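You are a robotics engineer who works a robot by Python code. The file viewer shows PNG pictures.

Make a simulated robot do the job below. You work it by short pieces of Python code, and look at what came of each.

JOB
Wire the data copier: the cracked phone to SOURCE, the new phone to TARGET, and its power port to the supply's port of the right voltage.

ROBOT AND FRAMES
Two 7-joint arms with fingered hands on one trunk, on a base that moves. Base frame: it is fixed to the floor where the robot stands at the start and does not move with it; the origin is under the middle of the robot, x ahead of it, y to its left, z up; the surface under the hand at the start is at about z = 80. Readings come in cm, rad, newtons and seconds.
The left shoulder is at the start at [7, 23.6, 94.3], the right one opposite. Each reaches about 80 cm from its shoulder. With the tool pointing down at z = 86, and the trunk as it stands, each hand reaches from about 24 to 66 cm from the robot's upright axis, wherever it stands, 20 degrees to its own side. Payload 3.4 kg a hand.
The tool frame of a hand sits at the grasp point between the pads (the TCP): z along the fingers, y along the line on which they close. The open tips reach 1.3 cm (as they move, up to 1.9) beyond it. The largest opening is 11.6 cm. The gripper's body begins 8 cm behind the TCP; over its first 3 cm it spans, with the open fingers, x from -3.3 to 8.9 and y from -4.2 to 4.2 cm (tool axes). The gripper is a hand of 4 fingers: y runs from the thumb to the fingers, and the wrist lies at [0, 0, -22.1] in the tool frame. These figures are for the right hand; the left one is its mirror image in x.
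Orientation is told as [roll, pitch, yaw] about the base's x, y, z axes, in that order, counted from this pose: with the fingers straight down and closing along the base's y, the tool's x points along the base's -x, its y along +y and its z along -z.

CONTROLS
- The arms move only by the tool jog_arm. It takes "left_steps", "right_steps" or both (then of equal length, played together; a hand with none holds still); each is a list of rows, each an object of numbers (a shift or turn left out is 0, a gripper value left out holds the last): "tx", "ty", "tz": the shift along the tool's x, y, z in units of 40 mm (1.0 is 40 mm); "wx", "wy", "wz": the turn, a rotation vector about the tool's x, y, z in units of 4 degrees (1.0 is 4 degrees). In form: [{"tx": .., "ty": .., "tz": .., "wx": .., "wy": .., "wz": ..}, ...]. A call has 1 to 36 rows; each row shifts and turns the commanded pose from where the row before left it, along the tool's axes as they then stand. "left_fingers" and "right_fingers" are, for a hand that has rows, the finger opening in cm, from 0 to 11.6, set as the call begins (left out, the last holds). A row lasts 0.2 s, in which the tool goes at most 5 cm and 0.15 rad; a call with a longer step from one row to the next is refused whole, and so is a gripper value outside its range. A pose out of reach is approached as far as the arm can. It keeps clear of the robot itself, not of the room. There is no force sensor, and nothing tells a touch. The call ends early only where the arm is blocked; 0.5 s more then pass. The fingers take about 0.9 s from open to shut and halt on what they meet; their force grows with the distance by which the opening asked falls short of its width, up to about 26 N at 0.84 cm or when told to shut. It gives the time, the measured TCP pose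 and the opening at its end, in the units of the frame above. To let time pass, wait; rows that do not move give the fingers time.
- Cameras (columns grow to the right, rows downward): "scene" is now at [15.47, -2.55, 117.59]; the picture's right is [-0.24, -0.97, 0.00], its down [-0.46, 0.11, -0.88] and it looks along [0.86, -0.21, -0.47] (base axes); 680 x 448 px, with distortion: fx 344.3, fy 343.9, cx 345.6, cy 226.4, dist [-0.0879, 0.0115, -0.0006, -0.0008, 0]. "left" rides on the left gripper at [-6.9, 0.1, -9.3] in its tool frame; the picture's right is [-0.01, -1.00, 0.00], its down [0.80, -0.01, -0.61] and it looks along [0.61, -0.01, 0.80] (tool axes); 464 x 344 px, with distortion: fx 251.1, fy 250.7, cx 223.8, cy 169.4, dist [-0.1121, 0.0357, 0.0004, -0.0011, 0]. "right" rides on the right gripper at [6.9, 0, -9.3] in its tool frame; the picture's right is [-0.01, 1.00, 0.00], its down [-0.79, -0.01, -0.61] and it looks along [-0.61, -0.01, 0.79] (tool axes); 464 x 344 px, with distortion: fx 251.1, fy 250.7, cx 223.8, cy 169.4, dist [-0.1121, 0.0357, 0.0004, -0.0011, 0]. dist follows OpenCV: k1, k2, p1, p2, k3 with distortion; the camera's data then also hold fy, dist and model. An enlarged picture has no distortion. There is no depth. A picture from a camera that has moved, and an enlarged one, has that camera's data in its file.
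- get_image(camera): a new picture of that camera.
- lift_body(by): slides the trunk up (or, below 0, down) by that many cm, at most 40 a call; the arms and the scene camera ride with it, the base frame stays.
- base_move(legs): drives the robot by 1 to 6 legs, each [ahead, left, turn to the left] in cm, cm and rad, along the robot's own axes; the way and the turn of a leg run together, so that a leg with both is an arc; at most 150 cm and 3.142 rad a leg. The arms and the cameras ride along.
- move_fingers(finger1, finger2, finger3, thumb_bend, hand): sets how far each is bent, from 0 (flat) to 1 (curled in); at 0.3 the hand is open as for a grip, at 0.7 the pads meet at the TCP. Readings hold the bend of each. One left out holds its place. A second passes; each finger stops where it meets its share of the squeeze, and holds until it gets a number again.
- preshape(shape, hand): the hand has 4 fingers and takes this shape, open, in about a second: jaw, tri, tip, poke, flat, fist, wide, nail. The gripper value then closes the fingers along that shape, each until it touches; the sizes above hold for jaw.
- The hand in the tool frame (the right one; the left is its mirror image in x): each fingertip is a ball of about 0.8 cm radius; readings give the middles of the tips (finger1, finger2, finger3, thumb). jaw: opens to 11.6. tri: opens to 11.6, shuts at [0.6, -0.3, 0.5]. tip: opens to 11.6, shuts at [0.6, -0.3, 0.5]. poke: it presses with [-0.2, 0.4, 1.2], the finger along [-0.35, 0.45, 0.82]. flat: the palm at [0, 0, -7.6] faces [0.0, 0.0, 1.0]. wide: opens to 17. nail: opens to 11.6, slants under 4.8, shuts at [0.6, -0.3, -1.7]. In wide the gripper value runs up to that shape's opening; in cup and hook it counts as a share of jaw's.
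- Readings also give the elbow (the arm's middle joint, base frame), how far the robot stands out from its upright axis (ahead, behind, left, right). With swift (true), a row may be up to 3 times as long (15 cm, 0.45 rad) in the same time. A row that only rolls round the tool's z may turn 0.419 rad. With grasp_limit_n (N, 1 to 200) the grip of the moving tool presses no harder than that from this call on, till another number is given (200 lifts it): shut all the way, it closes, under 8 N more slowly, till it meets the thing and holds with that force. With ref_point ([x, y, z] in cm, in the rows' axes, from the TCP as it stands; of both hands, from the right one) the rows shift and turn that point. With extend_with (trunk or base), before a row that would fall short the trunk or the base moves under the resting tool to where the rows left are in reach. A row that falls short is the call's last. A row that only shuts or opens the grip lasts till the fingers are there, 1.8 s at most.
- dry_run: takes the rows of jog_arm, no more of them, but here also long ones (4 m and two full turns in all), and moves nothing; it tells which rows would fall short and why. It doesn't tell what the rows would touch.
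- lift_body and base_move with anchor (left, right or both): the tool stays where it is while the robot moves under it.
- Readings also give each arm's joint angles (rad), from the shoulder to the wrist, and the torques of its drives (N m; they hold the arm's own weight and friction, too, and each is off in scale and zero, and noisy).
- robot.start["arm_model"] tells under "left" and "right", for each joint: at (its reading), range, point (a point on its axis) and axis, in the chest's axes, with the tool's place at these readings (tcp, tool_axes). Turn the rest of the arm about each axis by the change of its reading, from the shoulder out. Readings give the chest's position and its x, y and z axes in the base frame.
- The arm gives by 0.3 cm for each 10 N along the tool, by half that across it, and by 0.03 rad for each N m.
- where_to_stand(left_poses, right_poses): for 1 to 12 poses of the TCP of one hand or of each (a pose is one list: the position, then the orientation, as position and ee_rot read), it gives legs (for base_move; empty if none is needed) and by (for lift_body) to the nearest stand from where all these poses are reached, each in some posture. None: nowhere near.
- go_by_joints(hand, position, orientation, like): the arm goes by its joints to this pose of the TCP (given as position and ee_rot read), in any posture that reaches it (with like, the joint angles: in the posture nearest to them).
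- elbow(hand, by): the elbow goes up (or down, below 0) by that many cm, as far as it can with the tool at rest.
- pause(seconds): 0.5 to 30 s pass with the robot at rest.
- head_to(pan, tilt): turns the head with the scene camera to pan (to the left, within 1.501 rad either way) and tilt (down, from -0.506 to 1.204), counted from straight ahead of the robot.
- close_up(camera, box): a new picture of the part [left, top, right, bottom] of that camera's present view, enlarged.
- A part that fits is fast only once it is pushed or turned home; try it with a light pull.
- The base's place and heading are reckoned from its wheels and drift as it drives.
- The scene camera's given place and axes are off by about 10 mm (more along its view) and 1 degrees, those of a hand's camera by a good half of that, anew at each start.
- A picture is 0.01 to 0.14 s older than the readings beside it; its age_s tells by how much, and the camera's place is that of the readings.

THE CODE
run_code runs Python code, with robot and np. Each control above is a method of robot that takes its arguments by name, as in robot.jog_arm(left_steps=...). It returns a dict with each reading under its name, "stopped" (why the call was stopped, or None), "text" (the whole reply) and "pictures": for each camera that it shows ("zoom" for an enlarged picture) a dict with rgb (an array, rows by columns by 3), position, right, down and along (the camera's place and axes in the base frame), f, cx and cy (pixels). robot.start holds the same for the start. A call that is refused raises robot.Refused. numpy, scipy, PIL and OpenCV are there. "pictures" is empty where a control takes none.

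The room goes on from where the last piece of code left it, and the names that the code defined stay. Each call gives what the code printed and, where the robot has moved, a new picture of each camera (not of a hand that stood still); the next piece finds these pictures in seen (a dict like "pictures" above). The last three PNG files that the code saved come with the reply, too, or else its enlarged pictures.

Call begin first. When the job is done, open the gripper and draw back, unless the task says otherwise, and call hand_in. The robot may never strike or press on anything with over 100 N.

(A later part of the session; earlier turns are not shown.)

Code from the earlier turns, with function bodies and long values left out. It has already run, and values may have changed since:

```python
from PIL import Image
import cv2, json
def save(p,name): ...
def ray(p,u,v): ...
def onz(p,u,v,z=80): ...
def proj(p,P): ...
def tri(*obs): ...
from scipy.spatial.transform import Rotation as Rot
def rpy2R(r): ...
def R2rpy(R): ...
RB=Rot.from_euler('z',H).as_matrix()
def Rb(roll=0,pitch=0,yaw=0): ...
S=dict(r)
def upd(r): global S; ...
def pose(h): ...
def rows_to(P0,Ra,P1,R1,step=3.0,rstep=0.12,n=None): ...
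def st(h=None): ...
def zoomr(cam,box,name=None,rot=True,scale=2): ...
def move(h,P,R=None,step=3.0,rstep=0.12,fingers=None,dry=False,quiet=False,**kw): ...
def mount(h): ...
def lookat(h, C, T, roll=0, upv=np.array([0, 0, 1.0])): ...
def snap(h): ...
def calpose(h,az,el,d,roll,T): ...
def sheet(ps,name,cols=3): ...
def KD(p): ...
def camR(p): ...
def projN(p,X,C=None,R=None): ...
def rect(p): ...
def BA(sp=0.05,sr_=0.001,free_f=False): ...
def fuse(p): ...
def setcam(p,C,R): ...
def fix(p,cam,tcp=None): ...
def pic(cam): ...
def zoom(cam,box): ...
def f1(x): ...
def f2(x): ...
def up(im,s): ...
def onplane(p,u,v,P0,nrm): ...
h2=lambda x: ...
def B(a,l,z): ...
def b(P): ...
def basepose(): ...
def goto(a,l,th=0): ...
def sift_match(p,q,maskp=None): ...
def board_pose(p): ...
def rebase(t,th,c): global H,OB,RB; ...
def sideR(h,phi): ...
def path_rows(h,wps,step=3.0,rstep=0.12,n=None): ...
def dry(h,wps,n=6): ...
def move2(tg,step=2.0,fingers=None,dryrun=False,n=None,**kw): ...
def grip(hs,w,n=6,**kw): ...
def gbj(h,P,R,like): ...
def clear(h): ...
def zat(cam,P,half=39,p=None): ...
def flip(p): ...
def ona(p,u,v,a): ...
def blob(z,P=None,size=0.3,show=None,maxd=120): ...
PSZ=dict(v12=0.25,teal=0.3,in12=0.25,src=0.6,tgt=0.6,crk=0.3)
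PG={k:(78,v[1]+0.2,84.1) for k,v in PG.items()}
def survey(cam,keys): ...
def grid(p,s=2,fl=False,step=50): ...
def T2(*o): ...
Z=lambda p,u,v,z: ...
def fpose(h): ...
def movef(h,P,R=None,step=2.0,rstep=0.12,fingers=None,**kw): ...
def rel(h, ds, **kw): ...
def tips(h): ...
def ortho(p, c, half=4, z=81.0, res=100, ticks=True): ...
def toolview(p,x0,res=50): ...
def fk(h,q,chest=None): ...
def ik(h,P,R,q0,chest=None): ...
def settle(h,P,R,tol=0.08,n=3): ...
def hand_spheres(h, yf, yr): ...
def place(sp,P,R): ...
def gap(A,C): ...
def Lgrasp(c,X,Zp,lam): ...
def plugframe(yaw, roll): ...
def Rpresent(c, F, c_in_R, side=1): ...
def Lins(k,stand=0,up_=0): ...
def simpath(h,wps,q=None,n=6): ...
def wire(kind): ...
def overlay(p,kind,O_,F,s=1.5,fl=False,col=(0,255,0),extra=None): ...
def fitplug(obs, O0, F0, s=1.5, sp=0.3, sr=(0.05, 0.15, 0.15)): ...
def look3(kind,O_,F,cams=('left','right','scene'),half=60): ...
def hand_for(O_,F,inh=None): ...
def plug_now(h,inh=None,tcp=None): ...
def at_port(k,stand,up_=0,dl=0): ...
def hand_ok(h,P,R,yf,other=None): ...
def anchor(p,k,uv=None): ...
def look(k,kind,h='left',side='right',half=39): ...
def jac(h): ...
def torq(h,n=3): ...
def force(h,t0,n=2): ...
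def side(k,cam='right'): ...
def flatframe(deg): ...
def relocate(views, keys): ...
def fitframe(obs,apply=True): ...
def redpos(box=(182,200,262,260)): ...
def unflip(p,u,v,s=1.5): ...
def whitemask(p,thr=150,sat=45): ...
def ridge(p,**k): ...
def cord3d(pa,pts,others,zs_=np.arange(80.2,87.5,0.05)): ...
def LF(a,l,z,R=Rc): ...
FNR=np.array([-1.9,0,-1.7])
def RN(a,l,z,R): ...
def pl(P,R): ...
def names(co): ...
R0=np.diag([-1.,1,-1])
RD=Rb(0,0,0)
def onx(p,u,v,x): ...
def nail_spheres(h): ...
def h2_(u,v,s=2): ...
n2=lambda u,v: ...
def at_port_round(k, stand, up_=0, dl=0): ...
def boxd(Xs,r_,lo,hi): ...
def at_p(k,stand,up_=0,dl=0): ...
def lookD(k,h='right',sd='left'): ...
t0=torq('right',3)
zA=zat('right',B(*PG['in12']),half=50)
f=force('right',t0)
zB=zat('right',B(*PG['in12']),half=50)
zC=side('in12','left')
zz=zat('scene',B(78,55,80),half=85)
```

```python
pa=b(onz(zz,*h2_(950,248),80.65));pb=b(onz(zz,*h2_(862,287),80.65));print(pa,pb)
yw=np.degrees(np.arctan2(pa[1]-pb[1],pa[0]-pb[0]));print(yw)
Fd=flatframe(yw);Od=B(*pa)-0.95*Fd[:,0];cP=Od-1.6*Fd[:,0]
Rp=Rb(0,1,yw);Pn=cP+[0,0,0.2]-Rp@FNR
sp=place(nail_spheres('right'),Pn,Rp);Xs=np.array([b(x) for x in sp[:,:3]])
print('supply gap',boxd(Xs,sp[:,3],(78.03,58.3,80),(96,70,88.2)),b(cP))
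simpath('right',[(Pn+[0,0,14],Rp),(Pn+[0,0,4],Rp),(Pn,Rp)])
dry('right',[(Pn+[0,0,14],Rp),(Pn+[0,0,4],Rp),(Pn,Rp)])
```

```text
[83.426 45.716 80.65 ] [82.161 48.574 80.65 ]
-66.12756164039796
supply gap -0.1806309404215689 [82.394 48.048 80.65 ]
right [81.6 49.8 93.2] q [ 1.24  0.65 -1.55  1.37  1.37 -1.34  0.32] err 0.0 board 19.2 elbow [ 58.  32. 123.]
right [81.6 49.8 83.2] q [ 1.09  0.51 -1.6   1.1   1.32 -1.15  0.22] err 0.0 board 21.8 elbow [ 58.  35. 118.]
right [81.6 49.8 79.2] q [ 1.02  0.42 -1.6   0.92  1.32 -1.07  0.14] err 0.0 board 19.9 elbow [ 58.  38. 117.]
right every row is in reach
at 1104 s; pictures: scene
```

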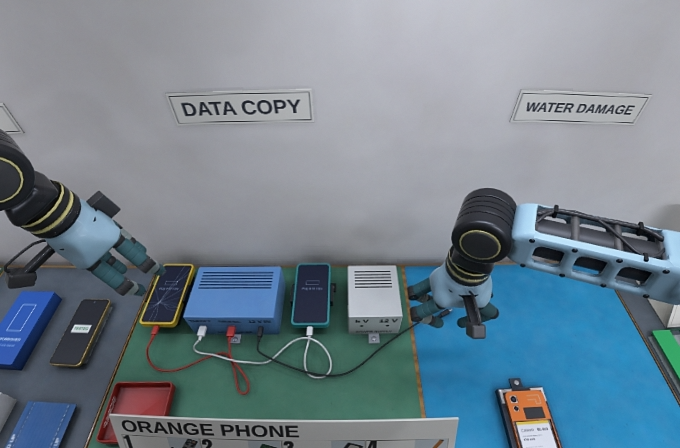

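```python
Rp=Rb(0,0,yw)@Rot.from_euler('y',14,degrees=True).as_matrix()
if (Rp@np.array([1,0,0]))[2]<0: Rp=Rb(0,0,yw)@Rot.from_euler('y',-14,degrees=True).as_matrix()
Pn=cP+[0,0,0.2]-Rp@FNR
sp=place(nail_spheres('right'),Pn,Rp);Xs=np.array([b(x) for x in sp[:,:3]])
print('supply gap',boxd(Xs,sp[:,3],(78.03,58.3,80),(96,70,88.2)),'camera',Xs[-1],'rpy',Rot.from_matrix(RB.T@Rp@R0.T).as_euler('xyz',degrees=True))
simpath('right',[(Pn+[0,0,14],Rp),(Pn,Rp)])
if dry('right',[(Pn+[0,0,14],Rp),(Pn+[0,0,4],Rp),(Pn,Rp)]):
    move('right',Pn+[0,0,16],Rp)
    move('right',Pn+[0,0,4.5],Rp,step=1.5)
    upd(robot.pause(seconds=0.5))
    zz2=zat('right',cP,half=60)
    sheet([ortho(zz2,tuple(b(cP)[:2]),3,z=80.65),overlay(zz2,'D',Od,Fd,s=1.7,fl=True)],'a.png',2)
    st('right')
```

```text
supply gap 2.219879346779515 camera [79.663 54.219 90.571] rpy [  0.     14.    -66.128]
right [81.5 50.1 93.7] q [ 1.22  0.68 -1.49  1.26  1.6  -1.31  0.11] err 0.0 board 19.5 elbow [ 58.  31. 122.]
right [81.5 50.1 79.7] q [ 1.    0.4  -1.52  0.74  1.6  -1.1  -0.17] err 0.0 board 20.6 elbow [ 58.  38. 116.]
right every row is in reach
right bench [81.472 50.04  84.19 ] rpy [  0.115  14.095 -65.976] w 2.14 q [ 1.073  0.541 -1.525  0.998  1.581 -1.155 -0.033] elbow [ 57.653  34.27  118.13 ]
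base [29.268 69.83 ] -0.012 chest z 130.21 t 1109.7
at 1110 s; pictures: scene, right, a.png
```

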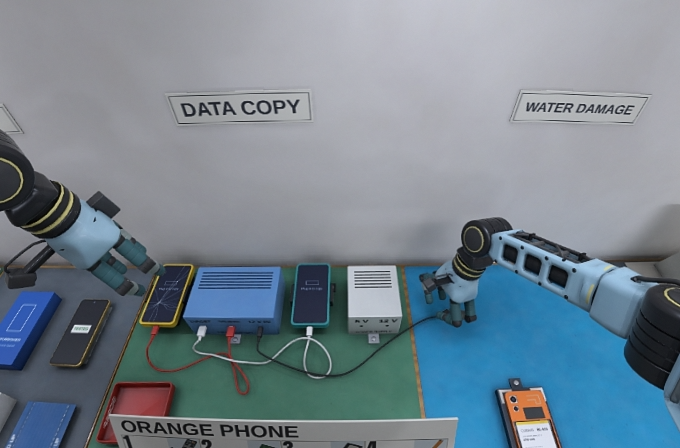

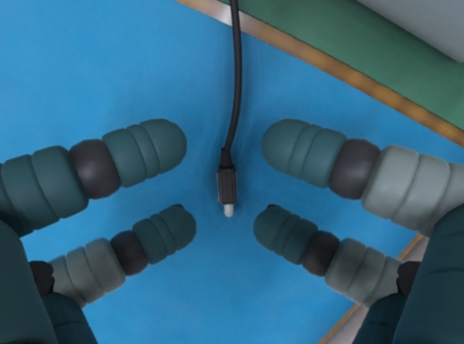

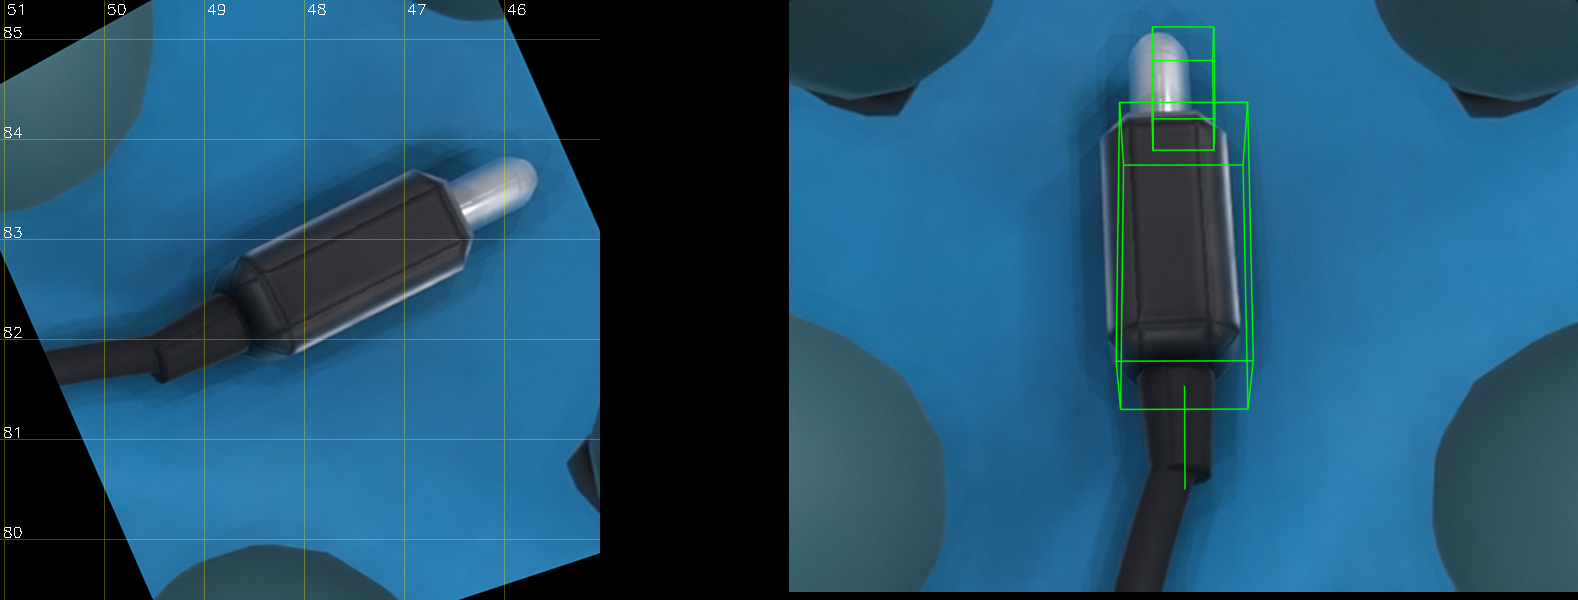

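```python
yw=-64;Fd=flatframe(yw);Od=B(83.28,46.53,80.65);cP=Od-1.4*Fd[:,0]
Rp=Rb(0,14,yw);Pn=cP+[0,0,1.2]-Rp@FNR
movef('right',Pn,Rp,step=0.6);settle('right',Pn,Rp,n=1)
rel('right',[(0,0,-0.25)]*2)
t0=torq('right',2);print(tips('right')[1:3].ravel())
for i in range(6):
    rel('right',[(0,0,-0.065)]*2);F_=force('right',t0);tp=tips('right');print(tp[1:3].ravel())
    if F_[2]<-2.5 or tp[1:3,2].mean()<80.9: break
ims=[flip(zat('right',cP,half=75))]
grip('right',0,n=8,grasp_limit_n=5);force('right',t0)
rel('right',[(0,0,0.3)]*2);upd(robot.pause(seconds=0.5))
ims.append(flip(zat('right',cP+[0,0,0.6],half=75)))
zc=tips('right')[1:3,2].mean();print(zc)
R1=Rb(0,14,-50);move('right',RN(77,48.5,zc,R1),R1,step=0.6,rstep=0.05)
R1=Rb(0,14,-30);move('right',RN(72.5,51,zc,R1),R1,step=0.6,rstep=0.05)
upd(robot.pause(seconds=0.5))
ims.append(flip(zat('right',B(72.5,51,zc-0.2),half=75)))
sheet([up(i,1.35) for i in ims],'a.png',3);st('right');print(clear('right'))
```

```text
right err [ 0.102 -0.142  0.051] [-0.124  0.027 -0.167]
[84.526 48.456 81.442 81.139 46.867 81.389]
push N [-0. -0.  0.] dtau [ 0.04  0.06 -0.08  0.01  0.02  0.01 -0.01]
[84.544 48.318 81.466 81.156 46.731 81.412]
push N [ 0.1  0.  -0.1] dtau [ 0.01  0.   -0.05 -0.02  0.02  0.02 -0.01]
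[84.496 48.431 81.357 81.111 46.841 81.302]
push N [ 0.   0.1 -0.1] dtau [ 0.01 -0.1  -0.09  0.07  0.01  0.02 -0.01]
[84.498 48.317 81.196 81.11  46.731 81.139]
push N [ 0.2 -0.1 -2.3] dtau [-1.06  0.52 -0.33 -0.08 -0.1   0.11  0.  ]
[84.473 48.407 80.995 81.099 46.747 81.004]
push N [-0.1 -0.2 -2.3] dtau [-1.12  0.15 -0.4  -0.29 -0.11  0.01  0.  ]
[84.477 48.396 81.008 81.103 46.736 81.014]
push N [ 2.2 -0.4 -9.6] dtau [-3.52  0.77 -1.04 -0.87 -0.61  0.58 -0.03]
[84.544 48.302 81.009 81.141 46.68  81.058]
right width 0.08 [[1.93, 0.58, -1.81], [-1.9, 1.21, -1.71], [-1.87, -1.03, -1.8], [1.93, -0.6, -1.81]] [0.76, 0.73, 0.73, 0.55]
push N [-0.   0.6 -7.6] dtau [-3.71 -0.07 -1.02 -0.32 -0.17  0.12 -0.02]
81.23323231793461
right bench [70.426 51.91  79.97 ] rpy [ -0.115  14.095 -30.166] w 0.04 q [ 0.986  0.653 -1.644  1.365  1.426 -1.141 -0.335] elbow [ 55.09   31.557 116.69 ]
base [29.268 69.83 ] -0.012 chest z 130.07 t 1135.0
19.5
at 1135 s; pictures: scene, right, a.png
```

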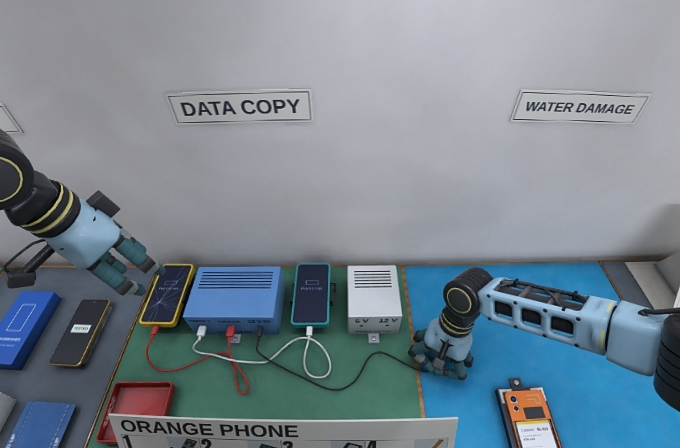

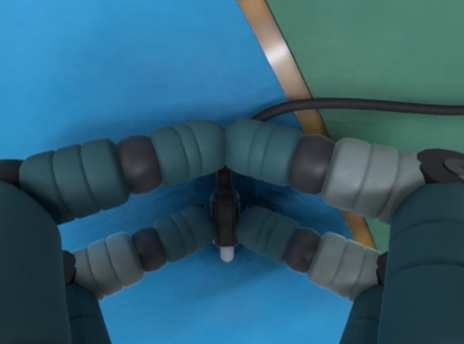

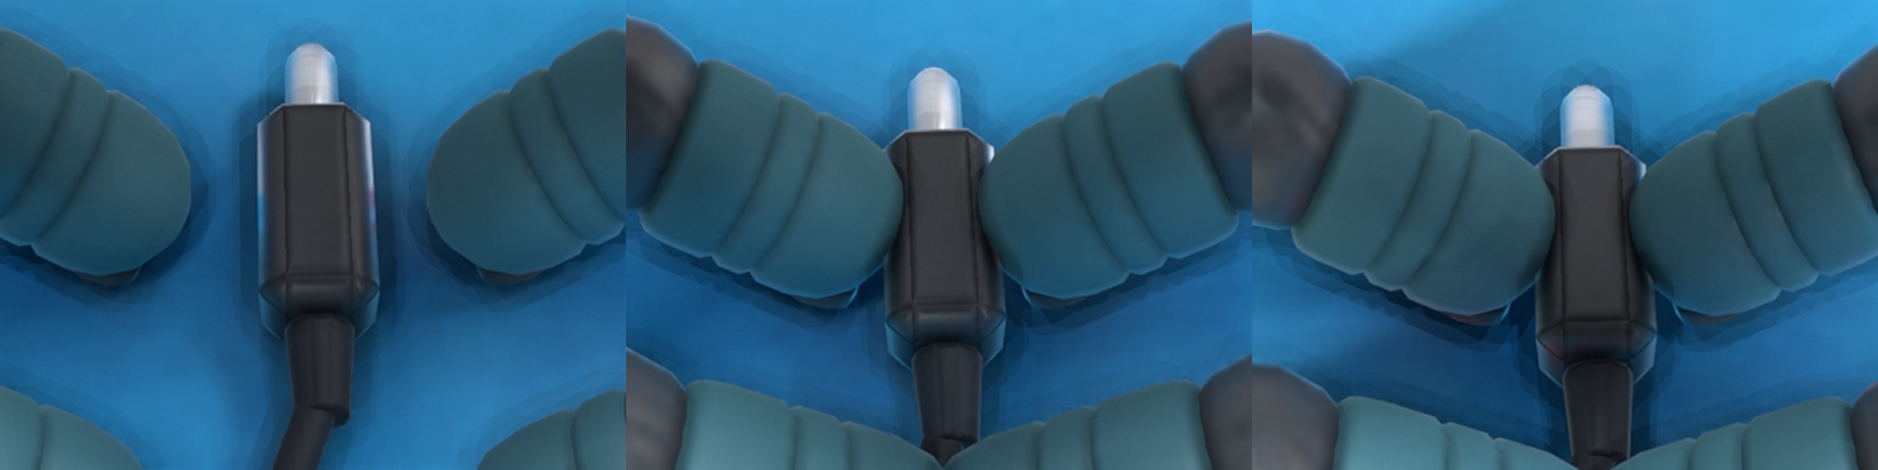

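```python
t0=torq('right',2)
for i in range(5):
    rel('right',[(0,0,-0.06)]*2);F_=force('right',t0);tp=tips('right');print(tp[1:3].ravel())
    if F_[2]<-1.5 or tp[1:3,2].mean()<81.0: break
grip('right',2.3,n=6)
rel('right',[(0,0,0.5)]*3)
R1=Rb(0,0,-30);move('right',RN(72.2,51.2,83,R1),R1,step=0.6,rstep=0.05)
upd(robot.pause(seconds=0.5))
zz2=zat('right',B(72.3,51.2,80.65),half=70)
sheet([ortho(zz2,(72.3,51.2),3,z=80.65),up(flip(zz2),1.7)],'a.png',2)
```

```text
push N [-0.1 -0.   0. ] dtau [-0.    0.05 -0.09  0.03  0.02 -0.01 -0.01]
[73.037 51.898 80.799 71.844 49.931 80.795]
right width 2.25 [[1.85, 1.92, -1.73], [-1.96, 2.02, -1.73], [-1.88, -1.92, -1.67], [1.88, -1.96, -1.71]] [0.67, 0.67, 0.67, 0.48]
at 1143 s; pictures: scene, right, a.png
```

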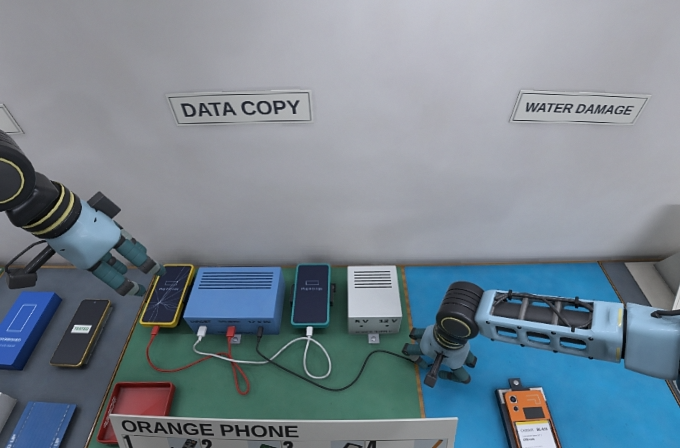

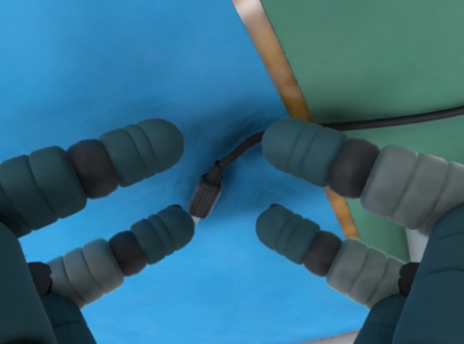

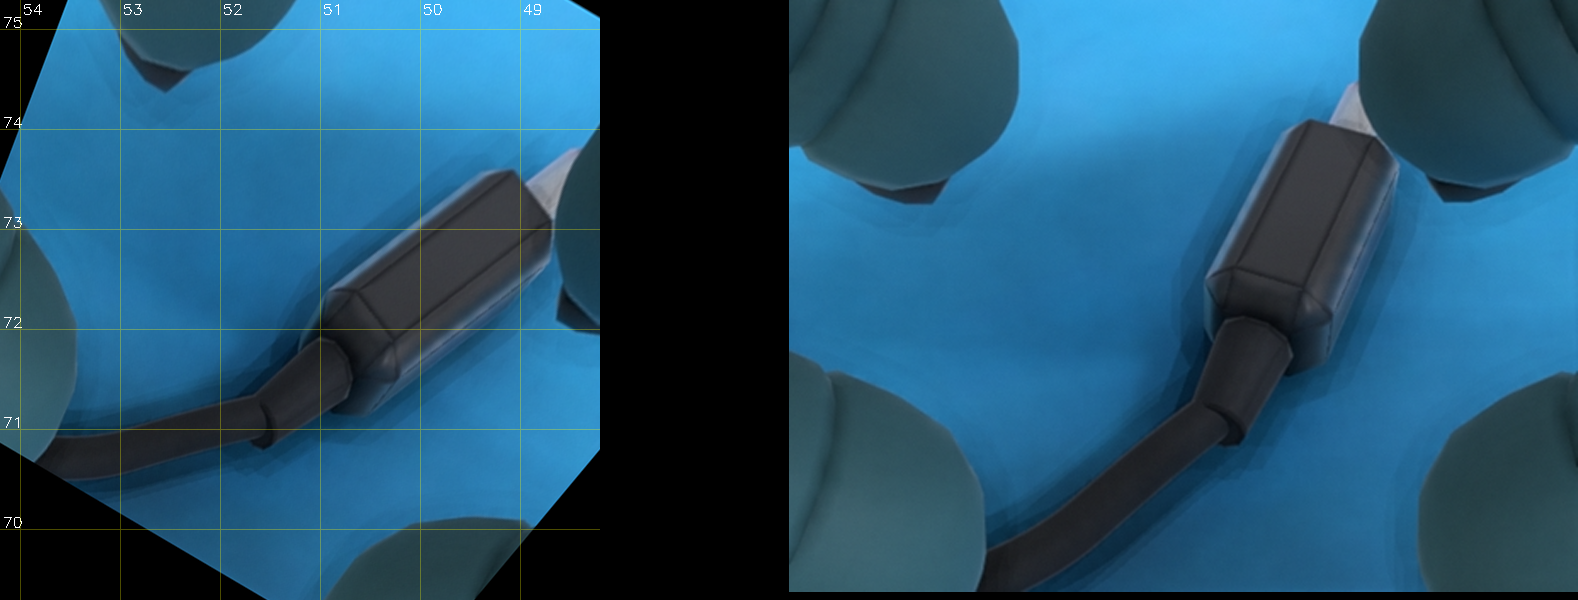

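```python
yw=-53.5;Fd=flatframe(yw);Od=B(73.08,48.97,80.65);cP=Od-1.65*Fd[:,0]
Rp=Rb(0,0,yw);Pn=cP+[0,0,2.2]-Rp@FNR
movef('right',Pn,Rp,step=0.5,rstep=0.06)
Pn=cP+[0,0,1.3]-Rp@FNR
movef('right',Pn,Rp,step=0.4);settle('right',Pn,Rp,n=2)
zz3=zat('right',cP,half=75)
print(tips('right'))
sheet([ortho(zz3,tuple(b(cP)[:2]),3,z=80.65),overlay(zz3,'D',Od,Fd,s=2,fl=True,extra=[cP])],'a.png',2)
```

```text
right err [-0.124 -0.049 -0.088] [-0.139 -0.367 -0.151]
[[71.283 54.407 81.889]
 [73.622 51.398 81.911]
 [70.331 49.087 81.846]
 [68.14  52.131 81.854]]
at 1148 s; pictures: scene, right, a.png
```

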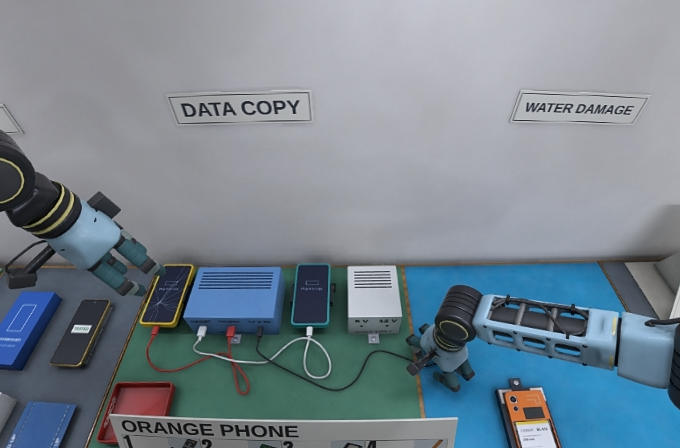

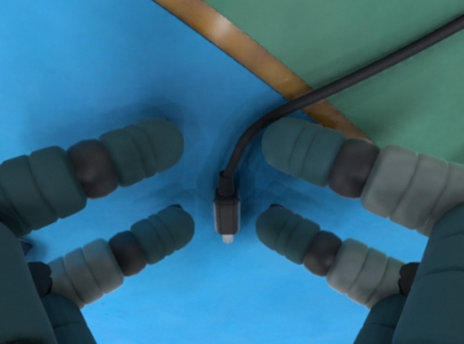

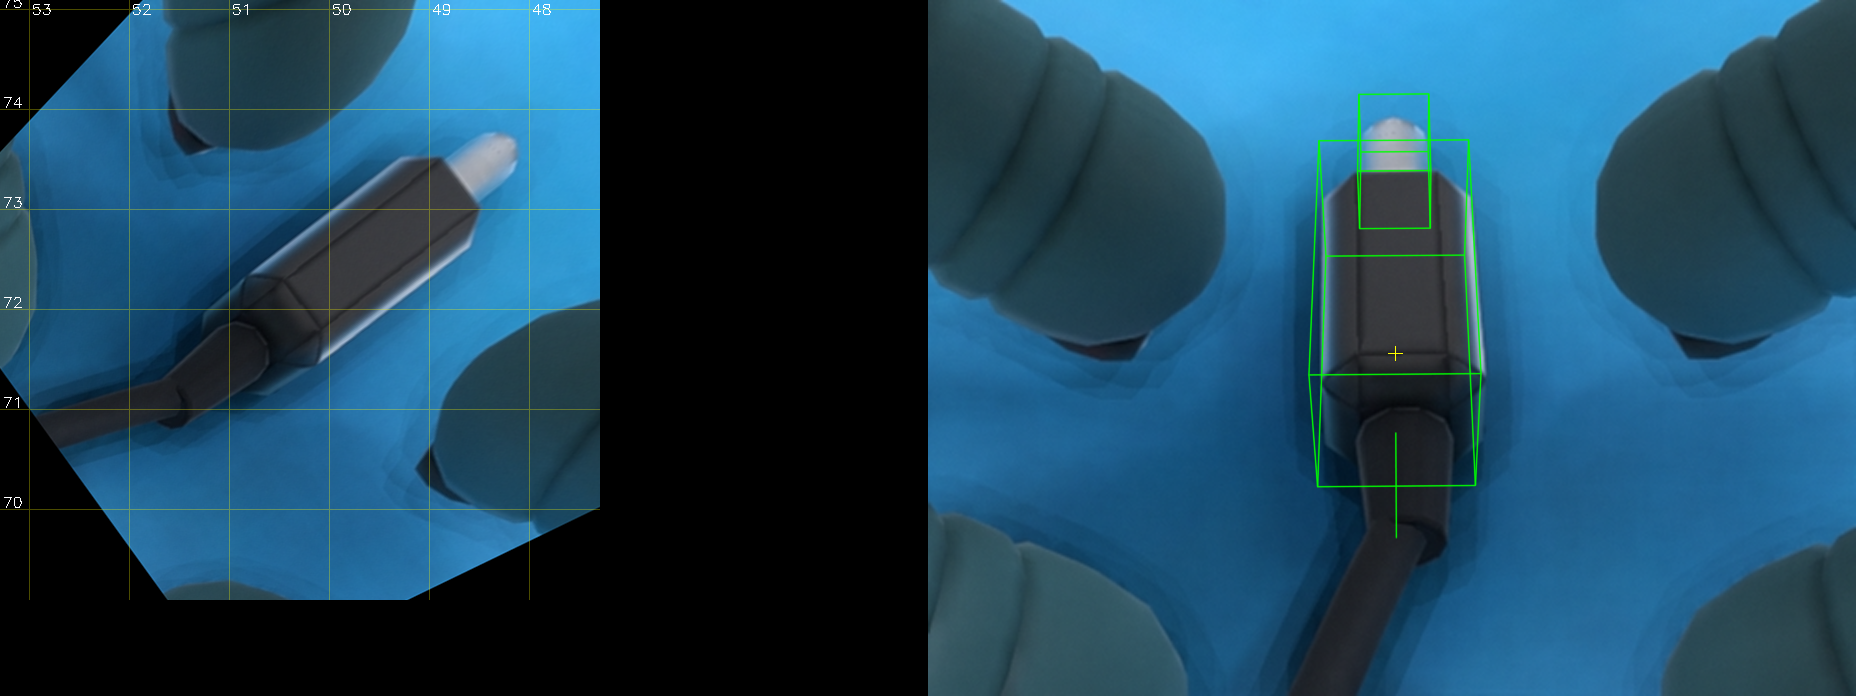

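```python
Rp=Rb(0,0,-52.3)
Pn=cP+0.02*Fd[:,1]+[0,0,0.65]-Rp@FNR
movef('right',Pn,Rp,step=0.25)
t0=torq('right',2);print(tips('right')[1:3].ravel())
for i in range(7):
    rel('right',[(0,0,-0.05)]*2);F_=force('right',t0);tp=tips('right');print(tp[1:3].ravel())
    if F_[2]<-1.8 or tp[1:3,2].mean()<80.75: break
ims=[flip(zat('right',cP,half=75))]
grip('right',0,n=8,grasp_limit_n=5);force('right',t0)
rel('right',[(0,0,0.25)]*2);upd(robot.pause(seconds=0.5))
ims.append(flip(zat('right',cP+[0,0,0.4],half=75)))
upd(robot.jog_arm(right_steps=[{'tx':0}]*4,grasp_limit_n=200));upd(robot.pause(seconds=1));print(S['right_fingertips'])
rel('right',[(0,0,0.6)]*4);upd(robot.pause(seconds=1))
ims.append(flip(zat('right',cP+[0,0,2.8],half=75)))
sheet([up(i,1.35) for i in ims],'a.png',3)
print(S['right_fingertips'])
```

```text
[73.803 51.504 81.169 70.561 49.126 81.128]
push N [ 0.   0.  -0.3] dtau [-0.13 -0.09  0.02 -0.05  0.   -0.01 -0.  ]
[73.869 51.538 81.198 70.628 49.157 81.155]
push N [-0.   0.2  0.1] dtau [ 0.09 -0.26  0.03  0.06  0.02  0.02 -0.01]
[73.87  51.485 81.118 70.628 49.106 81.076]
push N [-0.   0.1 -0.3] dtau [-0.1  -0.12 -0.06 -0.02 -0.01 -0.01 -0.02]
[73.959 51.466 80.933 70.718 49.086 80.89 ]
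push N [ 0.   0.2 -0.2] dtau [-0.1  -0.19  0.04  0.02  0.02  0.03 -0.02]
[73.953 51.521 80.892 70.713 49.14  80.85 ]
push N [-0.1  0.3 -0.6] dtau [-0.36 -0.18 -0.05  0.08  0.03  0.04 -0.  ]
[73.912 51.534 80.887 70.671 49.154 80.844]
push N [ 0.1 -0.1 -5.6] dtau [-2.29  0.43 -0.97 -0.61 -0.08 -0.   -0.  ]
[73.953 51.577 80.84  70.826 49.116 80.933]
right width 0.01 [[1.87, 0.81, -1.82], [-1.9, 1.15, -1.76], [-1.89, -1.19, -1.82], [1.88, -0.53, -1.71]] [0.75, 0.73, 0.73, 0.56]
push N [-1.   0.  -5.3] dtau [-2.85  0.11 -1.13 -0.36  0.08 -0.16 -0.02]
[[1.88, 0.63, -1.87], [-1.86, 1.05, -1.89], [-1.95, -1.02, -1.8], [1.94, -0.48, -1.81]]
[[1.88, 0.63, -1.87], [-1.86, 1.05, -1.89], [-1.95, -1.02, -1.8], [1.94, -0.48, -1.81]]
at 1170 s; pictures: scene, right, a.png
```

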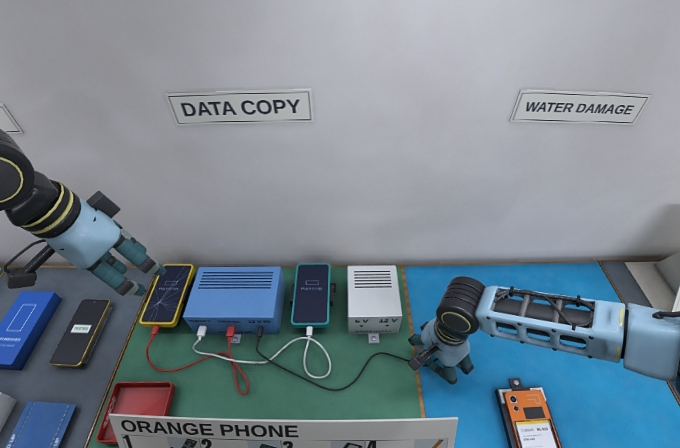

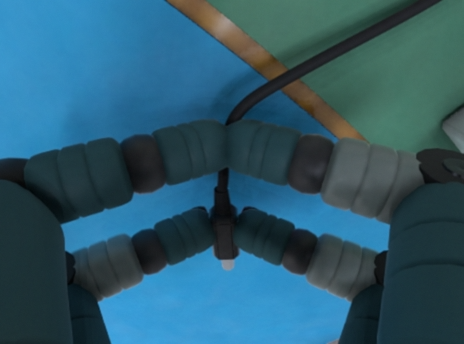

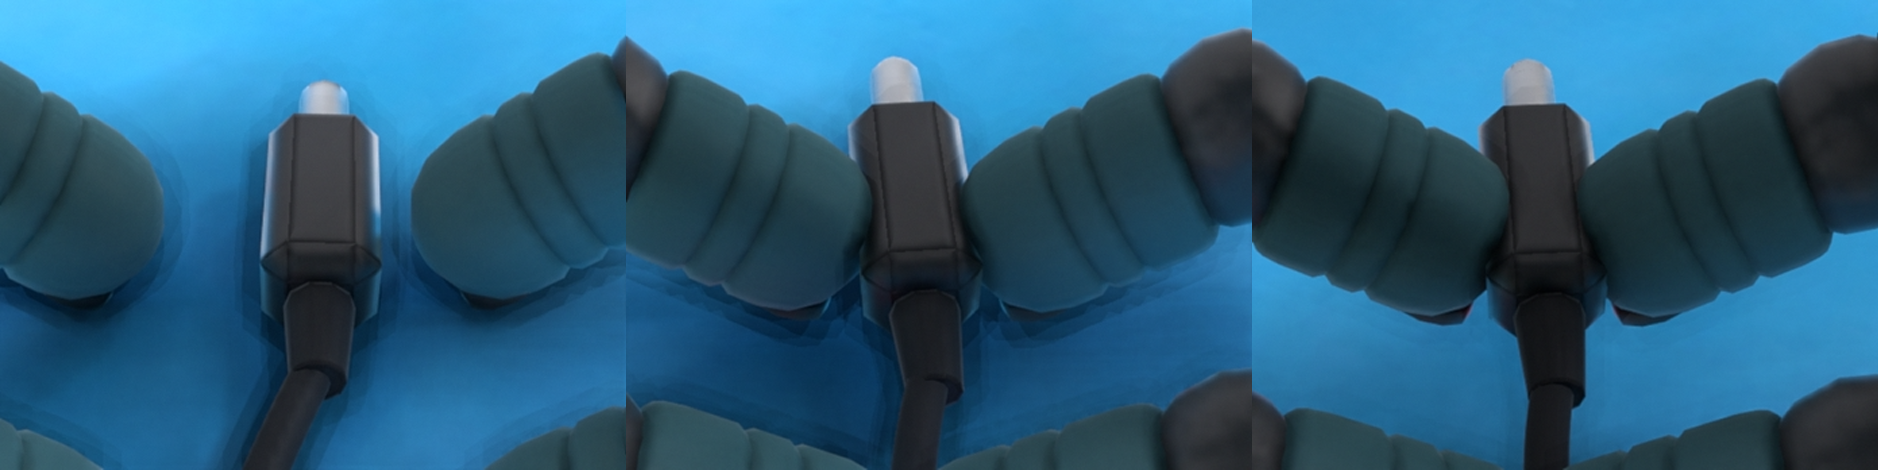

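```python
R1=Rb(0,0,-30);move('right',RN(70.5,53,85.5,R1),R1,step=0.8,rstep=0.06)
R1=Rb(0,0,-8);move('right',RN(71,58,85.5,R1),R1,step=0.8,rstep=0.06)
move('right',RN(73.6,61.57,84.3,RD),RD,step=0.6,rstep=0.06)
st('right');print(clear('right'))
for C in [(75.5,88.5,97.2),(76,88,96),(76,87,94)]:
    Pv,Rv=lookat('left',B(*C),B(76.5,61.6,84))
    print(C,b(Pv),hand_ok('left',Pv,Rv,2.8,other=place(nail_spheres('right'),RN(75,61.6,86,RD),RD)))
    simpath('left',[(B(72,90,108),Rv),(Pv+[0,0,8],Rv),(Pv,Rv)])
    dry('left',[(B(72,90,108),Rv),(Pv+[0,0,8],Rv),(Pv,Rv)],n=8)
```

```text
right bench [71.615 61.412 82.56 ] rpy [-0.     0.172 -0.085] w 0.0 q [ 1.103  0.438 -1.773  1.497  1.145 -1.162 -0.384] elbow [ 59.029  36.811 117.92 ]
base [29.268 69.83 ] -0.012 chest z 130.11 t 1179.5
13.8
(75.5, 88.5, 97.2) [75.707 77.272 92.058] {'copier': 5.8, 'teal': 4.8}
left [ 72.  90. 108.] q [ 1.45  1.26 -1.51  2.01  1.85 -1.22 -2.42] err 0.0 board 17.8 elbow [ 48. 119. 129.]
left [ 75.7  77.3 100.1] q [ 1.35  0.79 -1.61  1.78  1.63 -1.02 -2.19] err 0.0 board 18.3 elbow [ 57. 111. 125.]
left [75.7 77.3 92.1] q [ 1.21  0.73 -1.68  1.65  1.57 -0.88 -2.27] err 0.0 board 15.5 elbow [ 57. 110. 122.]
left every row is in reach
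(76, 88, 96) [76.005 76.624 91.19 ] {'copier': 5.9, 'supply': 5.1, 'teal': 3.9}
left [ 72.  90. 108.] q [ 1.44  1.26 -1.51  2.    1.88 -1.21 -2.47] err 0.0 board 17.8 elbow [ 47. 119. 129.]
left [76.  76.6 99.2] q [ 1.33  0.78 -1.62  1.75  1.66 -0.99 -2.24] err 0.0 board 18.4 elbow [ 57. 111. 125.]
left [76.  76.6 91.2] q [ 1.19  0.7  -1.68  1.6   1.6  -0.85 -2.34] err 0.0 board 15.0 elbow [ 58. 109. 121.]
left every row is in reach
(76, 87, 94) [76.018 75.391 89.782] {'copier': 4.0, 'supply': 3.4, 'teal': 2.4, 'other': 4.8}
left [ 72.  90. 108.] q [ 1.43  1.29 -1.51  1.99  1.93 -1.17 -2.52] err 0.0 board 17.8 elbow [ 47. 119. 129.]
left [76.  75.4 97.8] q [ 1.3   0.75 -1.64  1.72  1.68 -0.91 -2.28] err 0.0 board 18.1 elbow [ 58. 110. 124.]
left [76.  75.4 89.8] q [ 1.16  0.67 -1.68  1.55  1.65 -0.79 -2.4 ] err 0.0 board 14.0 elbow [ 58. 108. 120.]
left every row is in reach
at 1179 s; pictures: scene, right
```

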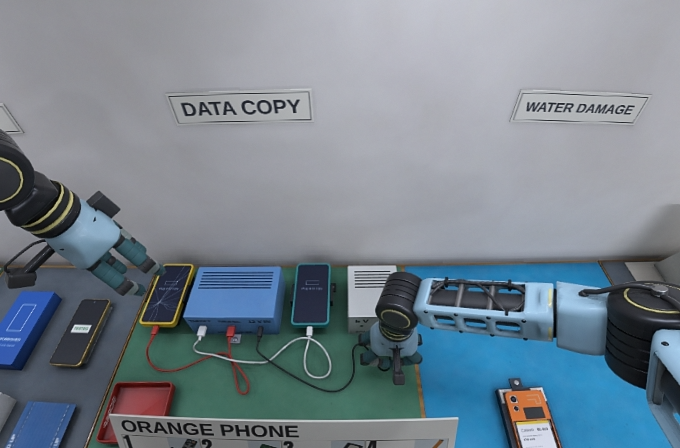

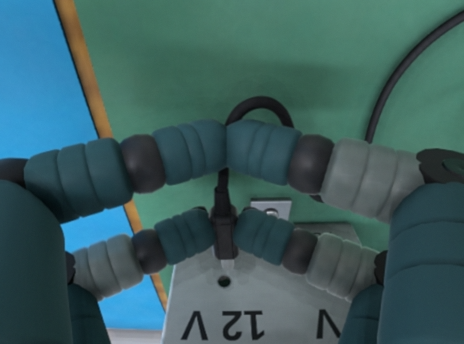

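```python
Pv,Rv=lookat('left',B(76,88,96),B(76.5,61.6,84))
move('left',B(72,90,108),Rv);move('left',Pv+[0,0,8],Rv,step=2);move('left',Pv,Rv,step=1.5)
upd(robot.pause(seconds=1));print(clear('left'))
zs1,zh,O_,F=look('v12','D',h='right',side='left')
zp=zat('right',B(*PG['v12'])-RB[:,0]*1.6,half=55)
c_=blob(zp,B(*PG['v12']),PSZ['v12']*0.75,maxd=120);print(c_)
im=up(zp['rgb'],2).copy()
if c_ is not None: cv2.drawMarker(im,(int(c_[0]*2),int(c_[1]*2)),(255,0,0),0,14,1)
sheet([up(zs1['rgb'],2),im],'b.png',2)
Image.fromarray(up(zs1['rgb'][110:250,100:360],6)).save('c.png')
```

```text
14.5
model: front-port [-2.772 -0.101  0.098] rpy [-0.105 -4.346  0.176]
[216.042 239.196]
at 1191 s; pictures: scene, left, a.png, b.png, c.png
```

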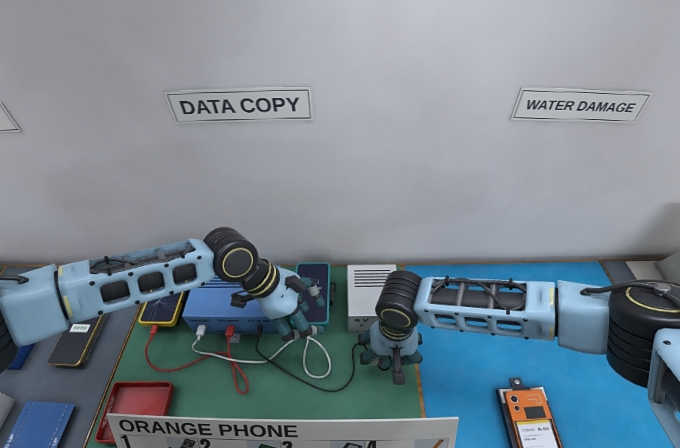

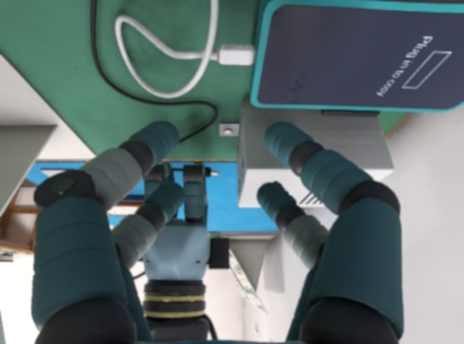

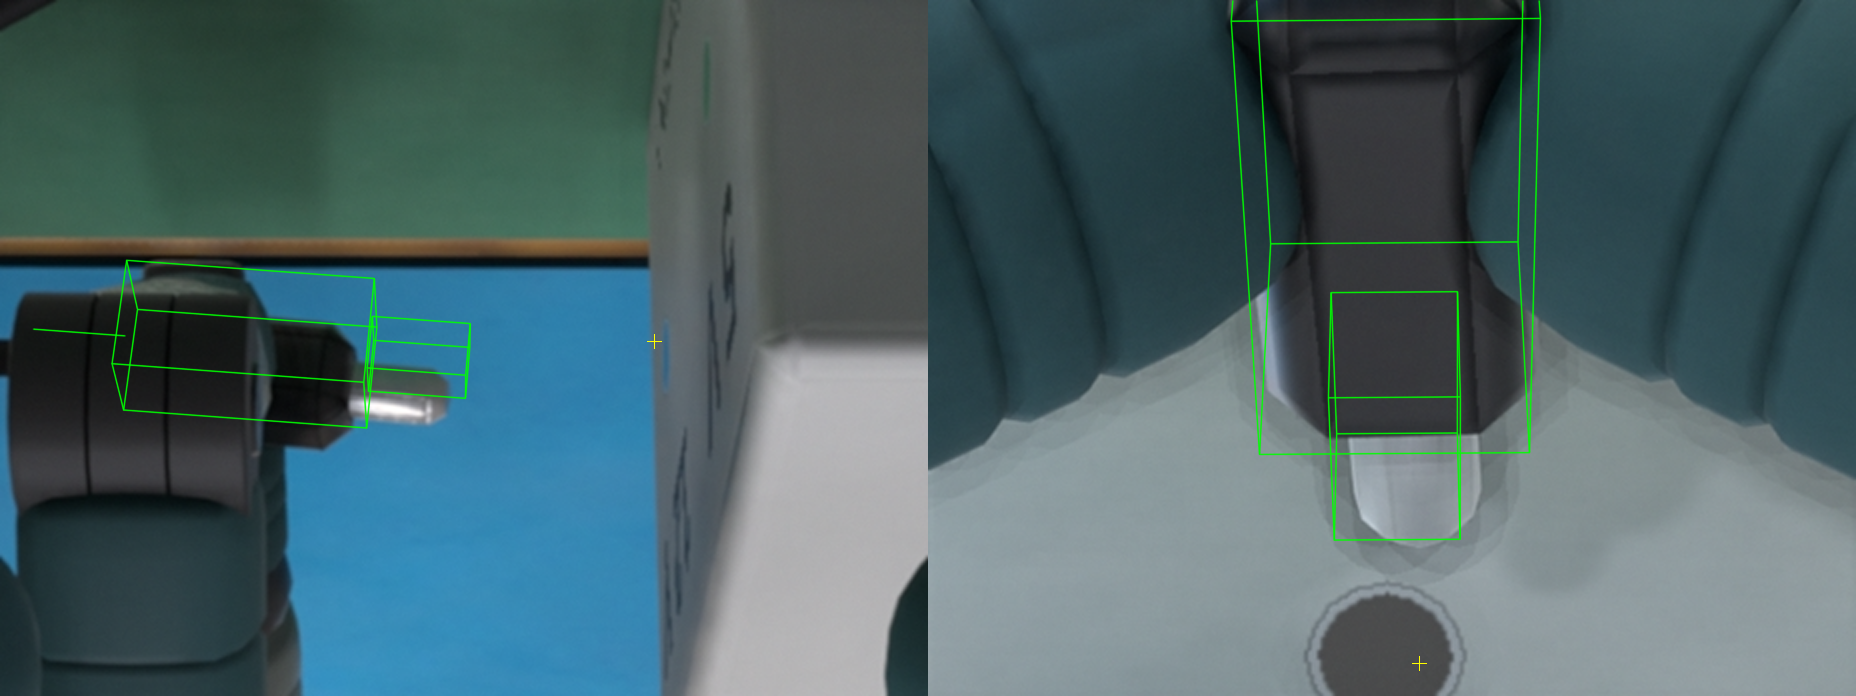

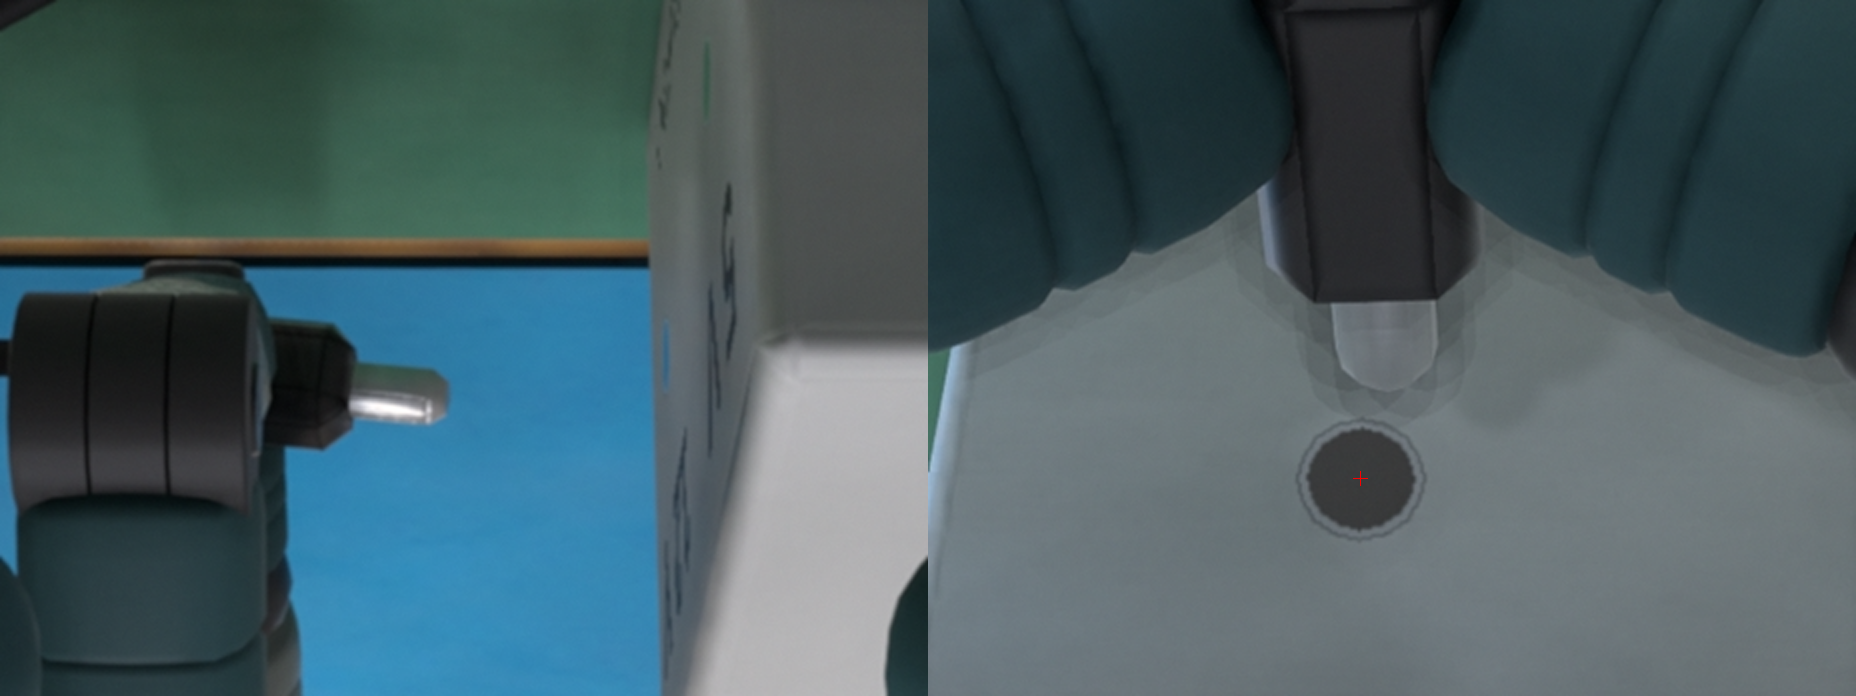

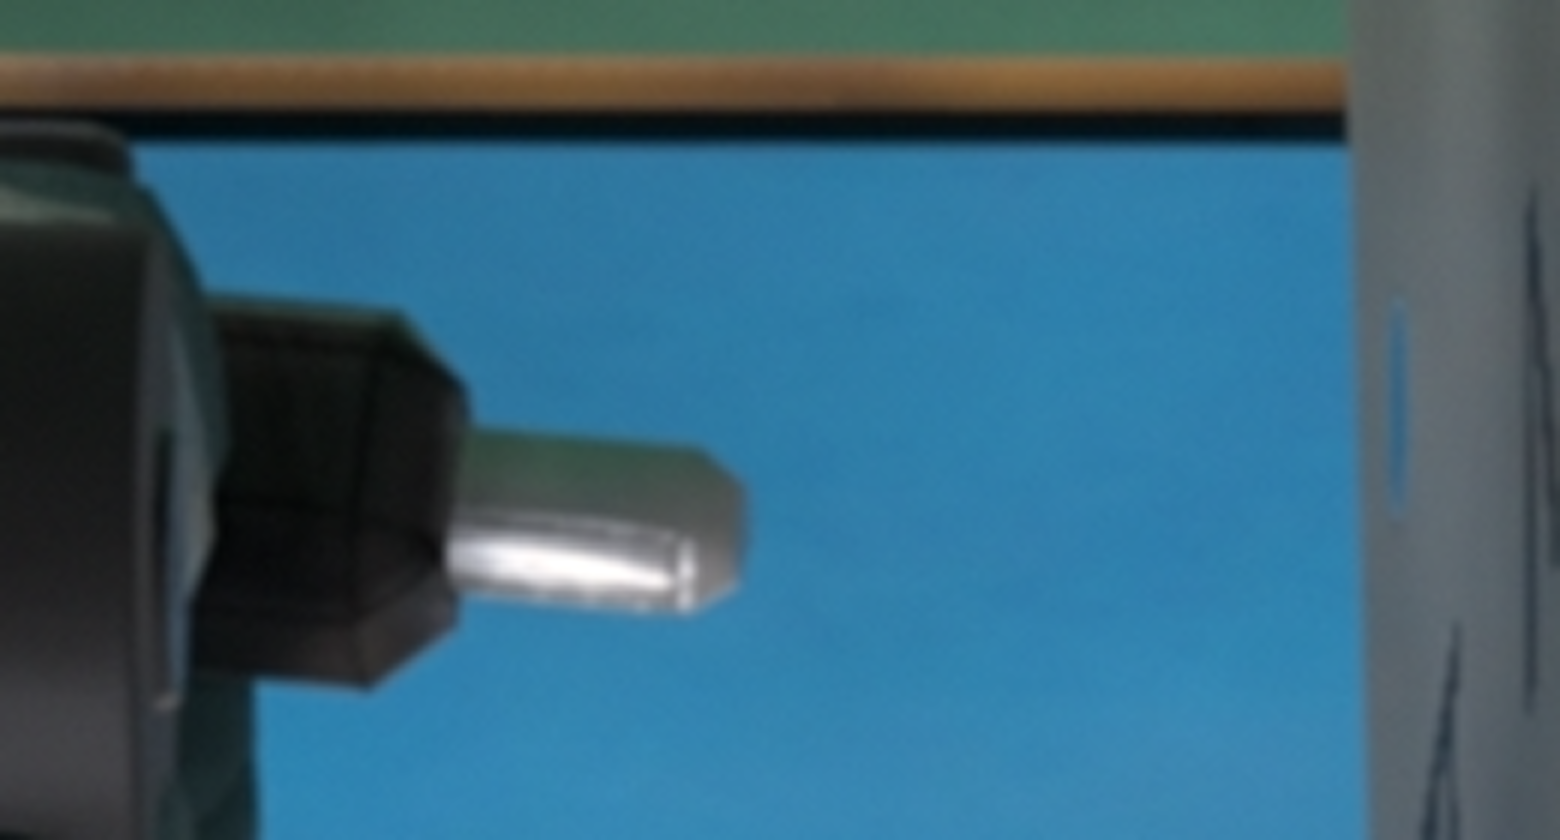

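```python
X_,e_=tri((zs1,332.6,177.9),(zp,*c_));print(b(X_),e_,PG['v12'])
O_,F=plug_now('right');Pt,Rt=fpose('right')
obs=[(zs1,(0,0,0),*n2(176.25,194.9)),(zs1,(0.95,0,0),*n2(223.75,198.75))]*3+[(zp,(0.95,0,0),460,371),(zp,(-0.26,0,0.55),447.5,301),(zp,(-2.16,0,0.55),425.5,10)]
O2,F2=fitplug(obs,O_,F,s=2)
print(b(O2),Rot.from_matrix(RB.T@F2).as_euler('xyz',degrees=True))
INH=(Rt.T@(O2-Pt),Rt.T@F2);print(INH[0])
PG['v12_old']=PG['v12'];PG['v12']=tuple(b(X_))
for pit,ya in [(0,0),(3,0),(3,-2),(4,-2),(3,-4)]:
    Ri=Rb(0,pit,ya);Pe,_=at_p('v12',0)
    sp=place(nail_spheres('right'),Pe,Ri);Xs=np.array([b(x) for x in sp[:,:3]])
    print(pit,ya,'supply gap when seated',boxd(Xs,sp[:,3],(PG['v12'][0],58.3,80),(96,70,88.2)).round(2),Rot.from_matrix(RB.T@Ri@INH[1]).as_euler('xyz',degrees=True))
```

```text
[78.117 61.372 84.045] [0.07, 0.07] (78.03, np.float64(61.573216785383345), 84.05)
fit shift [-0.16   0.016  0.358] turn [-1.746 -3.611  2.011] res cm [-0.03 -0.05 -0.01 -0.02 -0.03 -0.05 -0.01 -0.02 -0.03 -0.05 -0.01 -0.02
 -0.05  0.1  -0.02  0.07 -0.01  0.01]
[75.072 61.489 84.493] [-2.076 -7.917  2.269]
[-3.356  0.046 -1.977]
0 0 supply gap when seated 0.25 [-2.153 -8.049  2.468]
3 0 supply gap when seated 0.04 [-2.023 -5.052  2.453]
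3 -2 supply gap when seated -0.11 [-2.023 -5.052  0.453]
4 -2 supply gap when seated -0.18 [-1.981 -4.052  0.45 ]
3 -4 supply gap when seated -0.28 [-2.023 -5.052 -1.547]
at 1195 s; pictures: none, as the robot has not moved
```

```python
Ri=Rb(0,3.2,-1)
Pi,_=at_p('v12',2.0)
movef('right',Pi,Ri,step=0.4,rstep=0.02);settle('right',Pi,Ri,n=2)
Pi,_=at_p('v12',1.5)
movef('right',Pi,Ri,step=0.2);settle('right',Pi,Ri,n=1)
zs1,zh,O_,F=lookD('v12')
```

```text
right err [ 0.034 -0.006  0.067] [0.028 0.092 0.05 ]
right err [-0.063 -0.053  0.038] [0.096 0.056 0.04 ]
model: front-port [-1.514 -0.107  0.04 ] tip-port [-0.568 -0.083  0.125] rpy [-1.991 -5.156  1.466] clear 15.0
at 1207 s; pictures: scene, right, a.png, b.png
```

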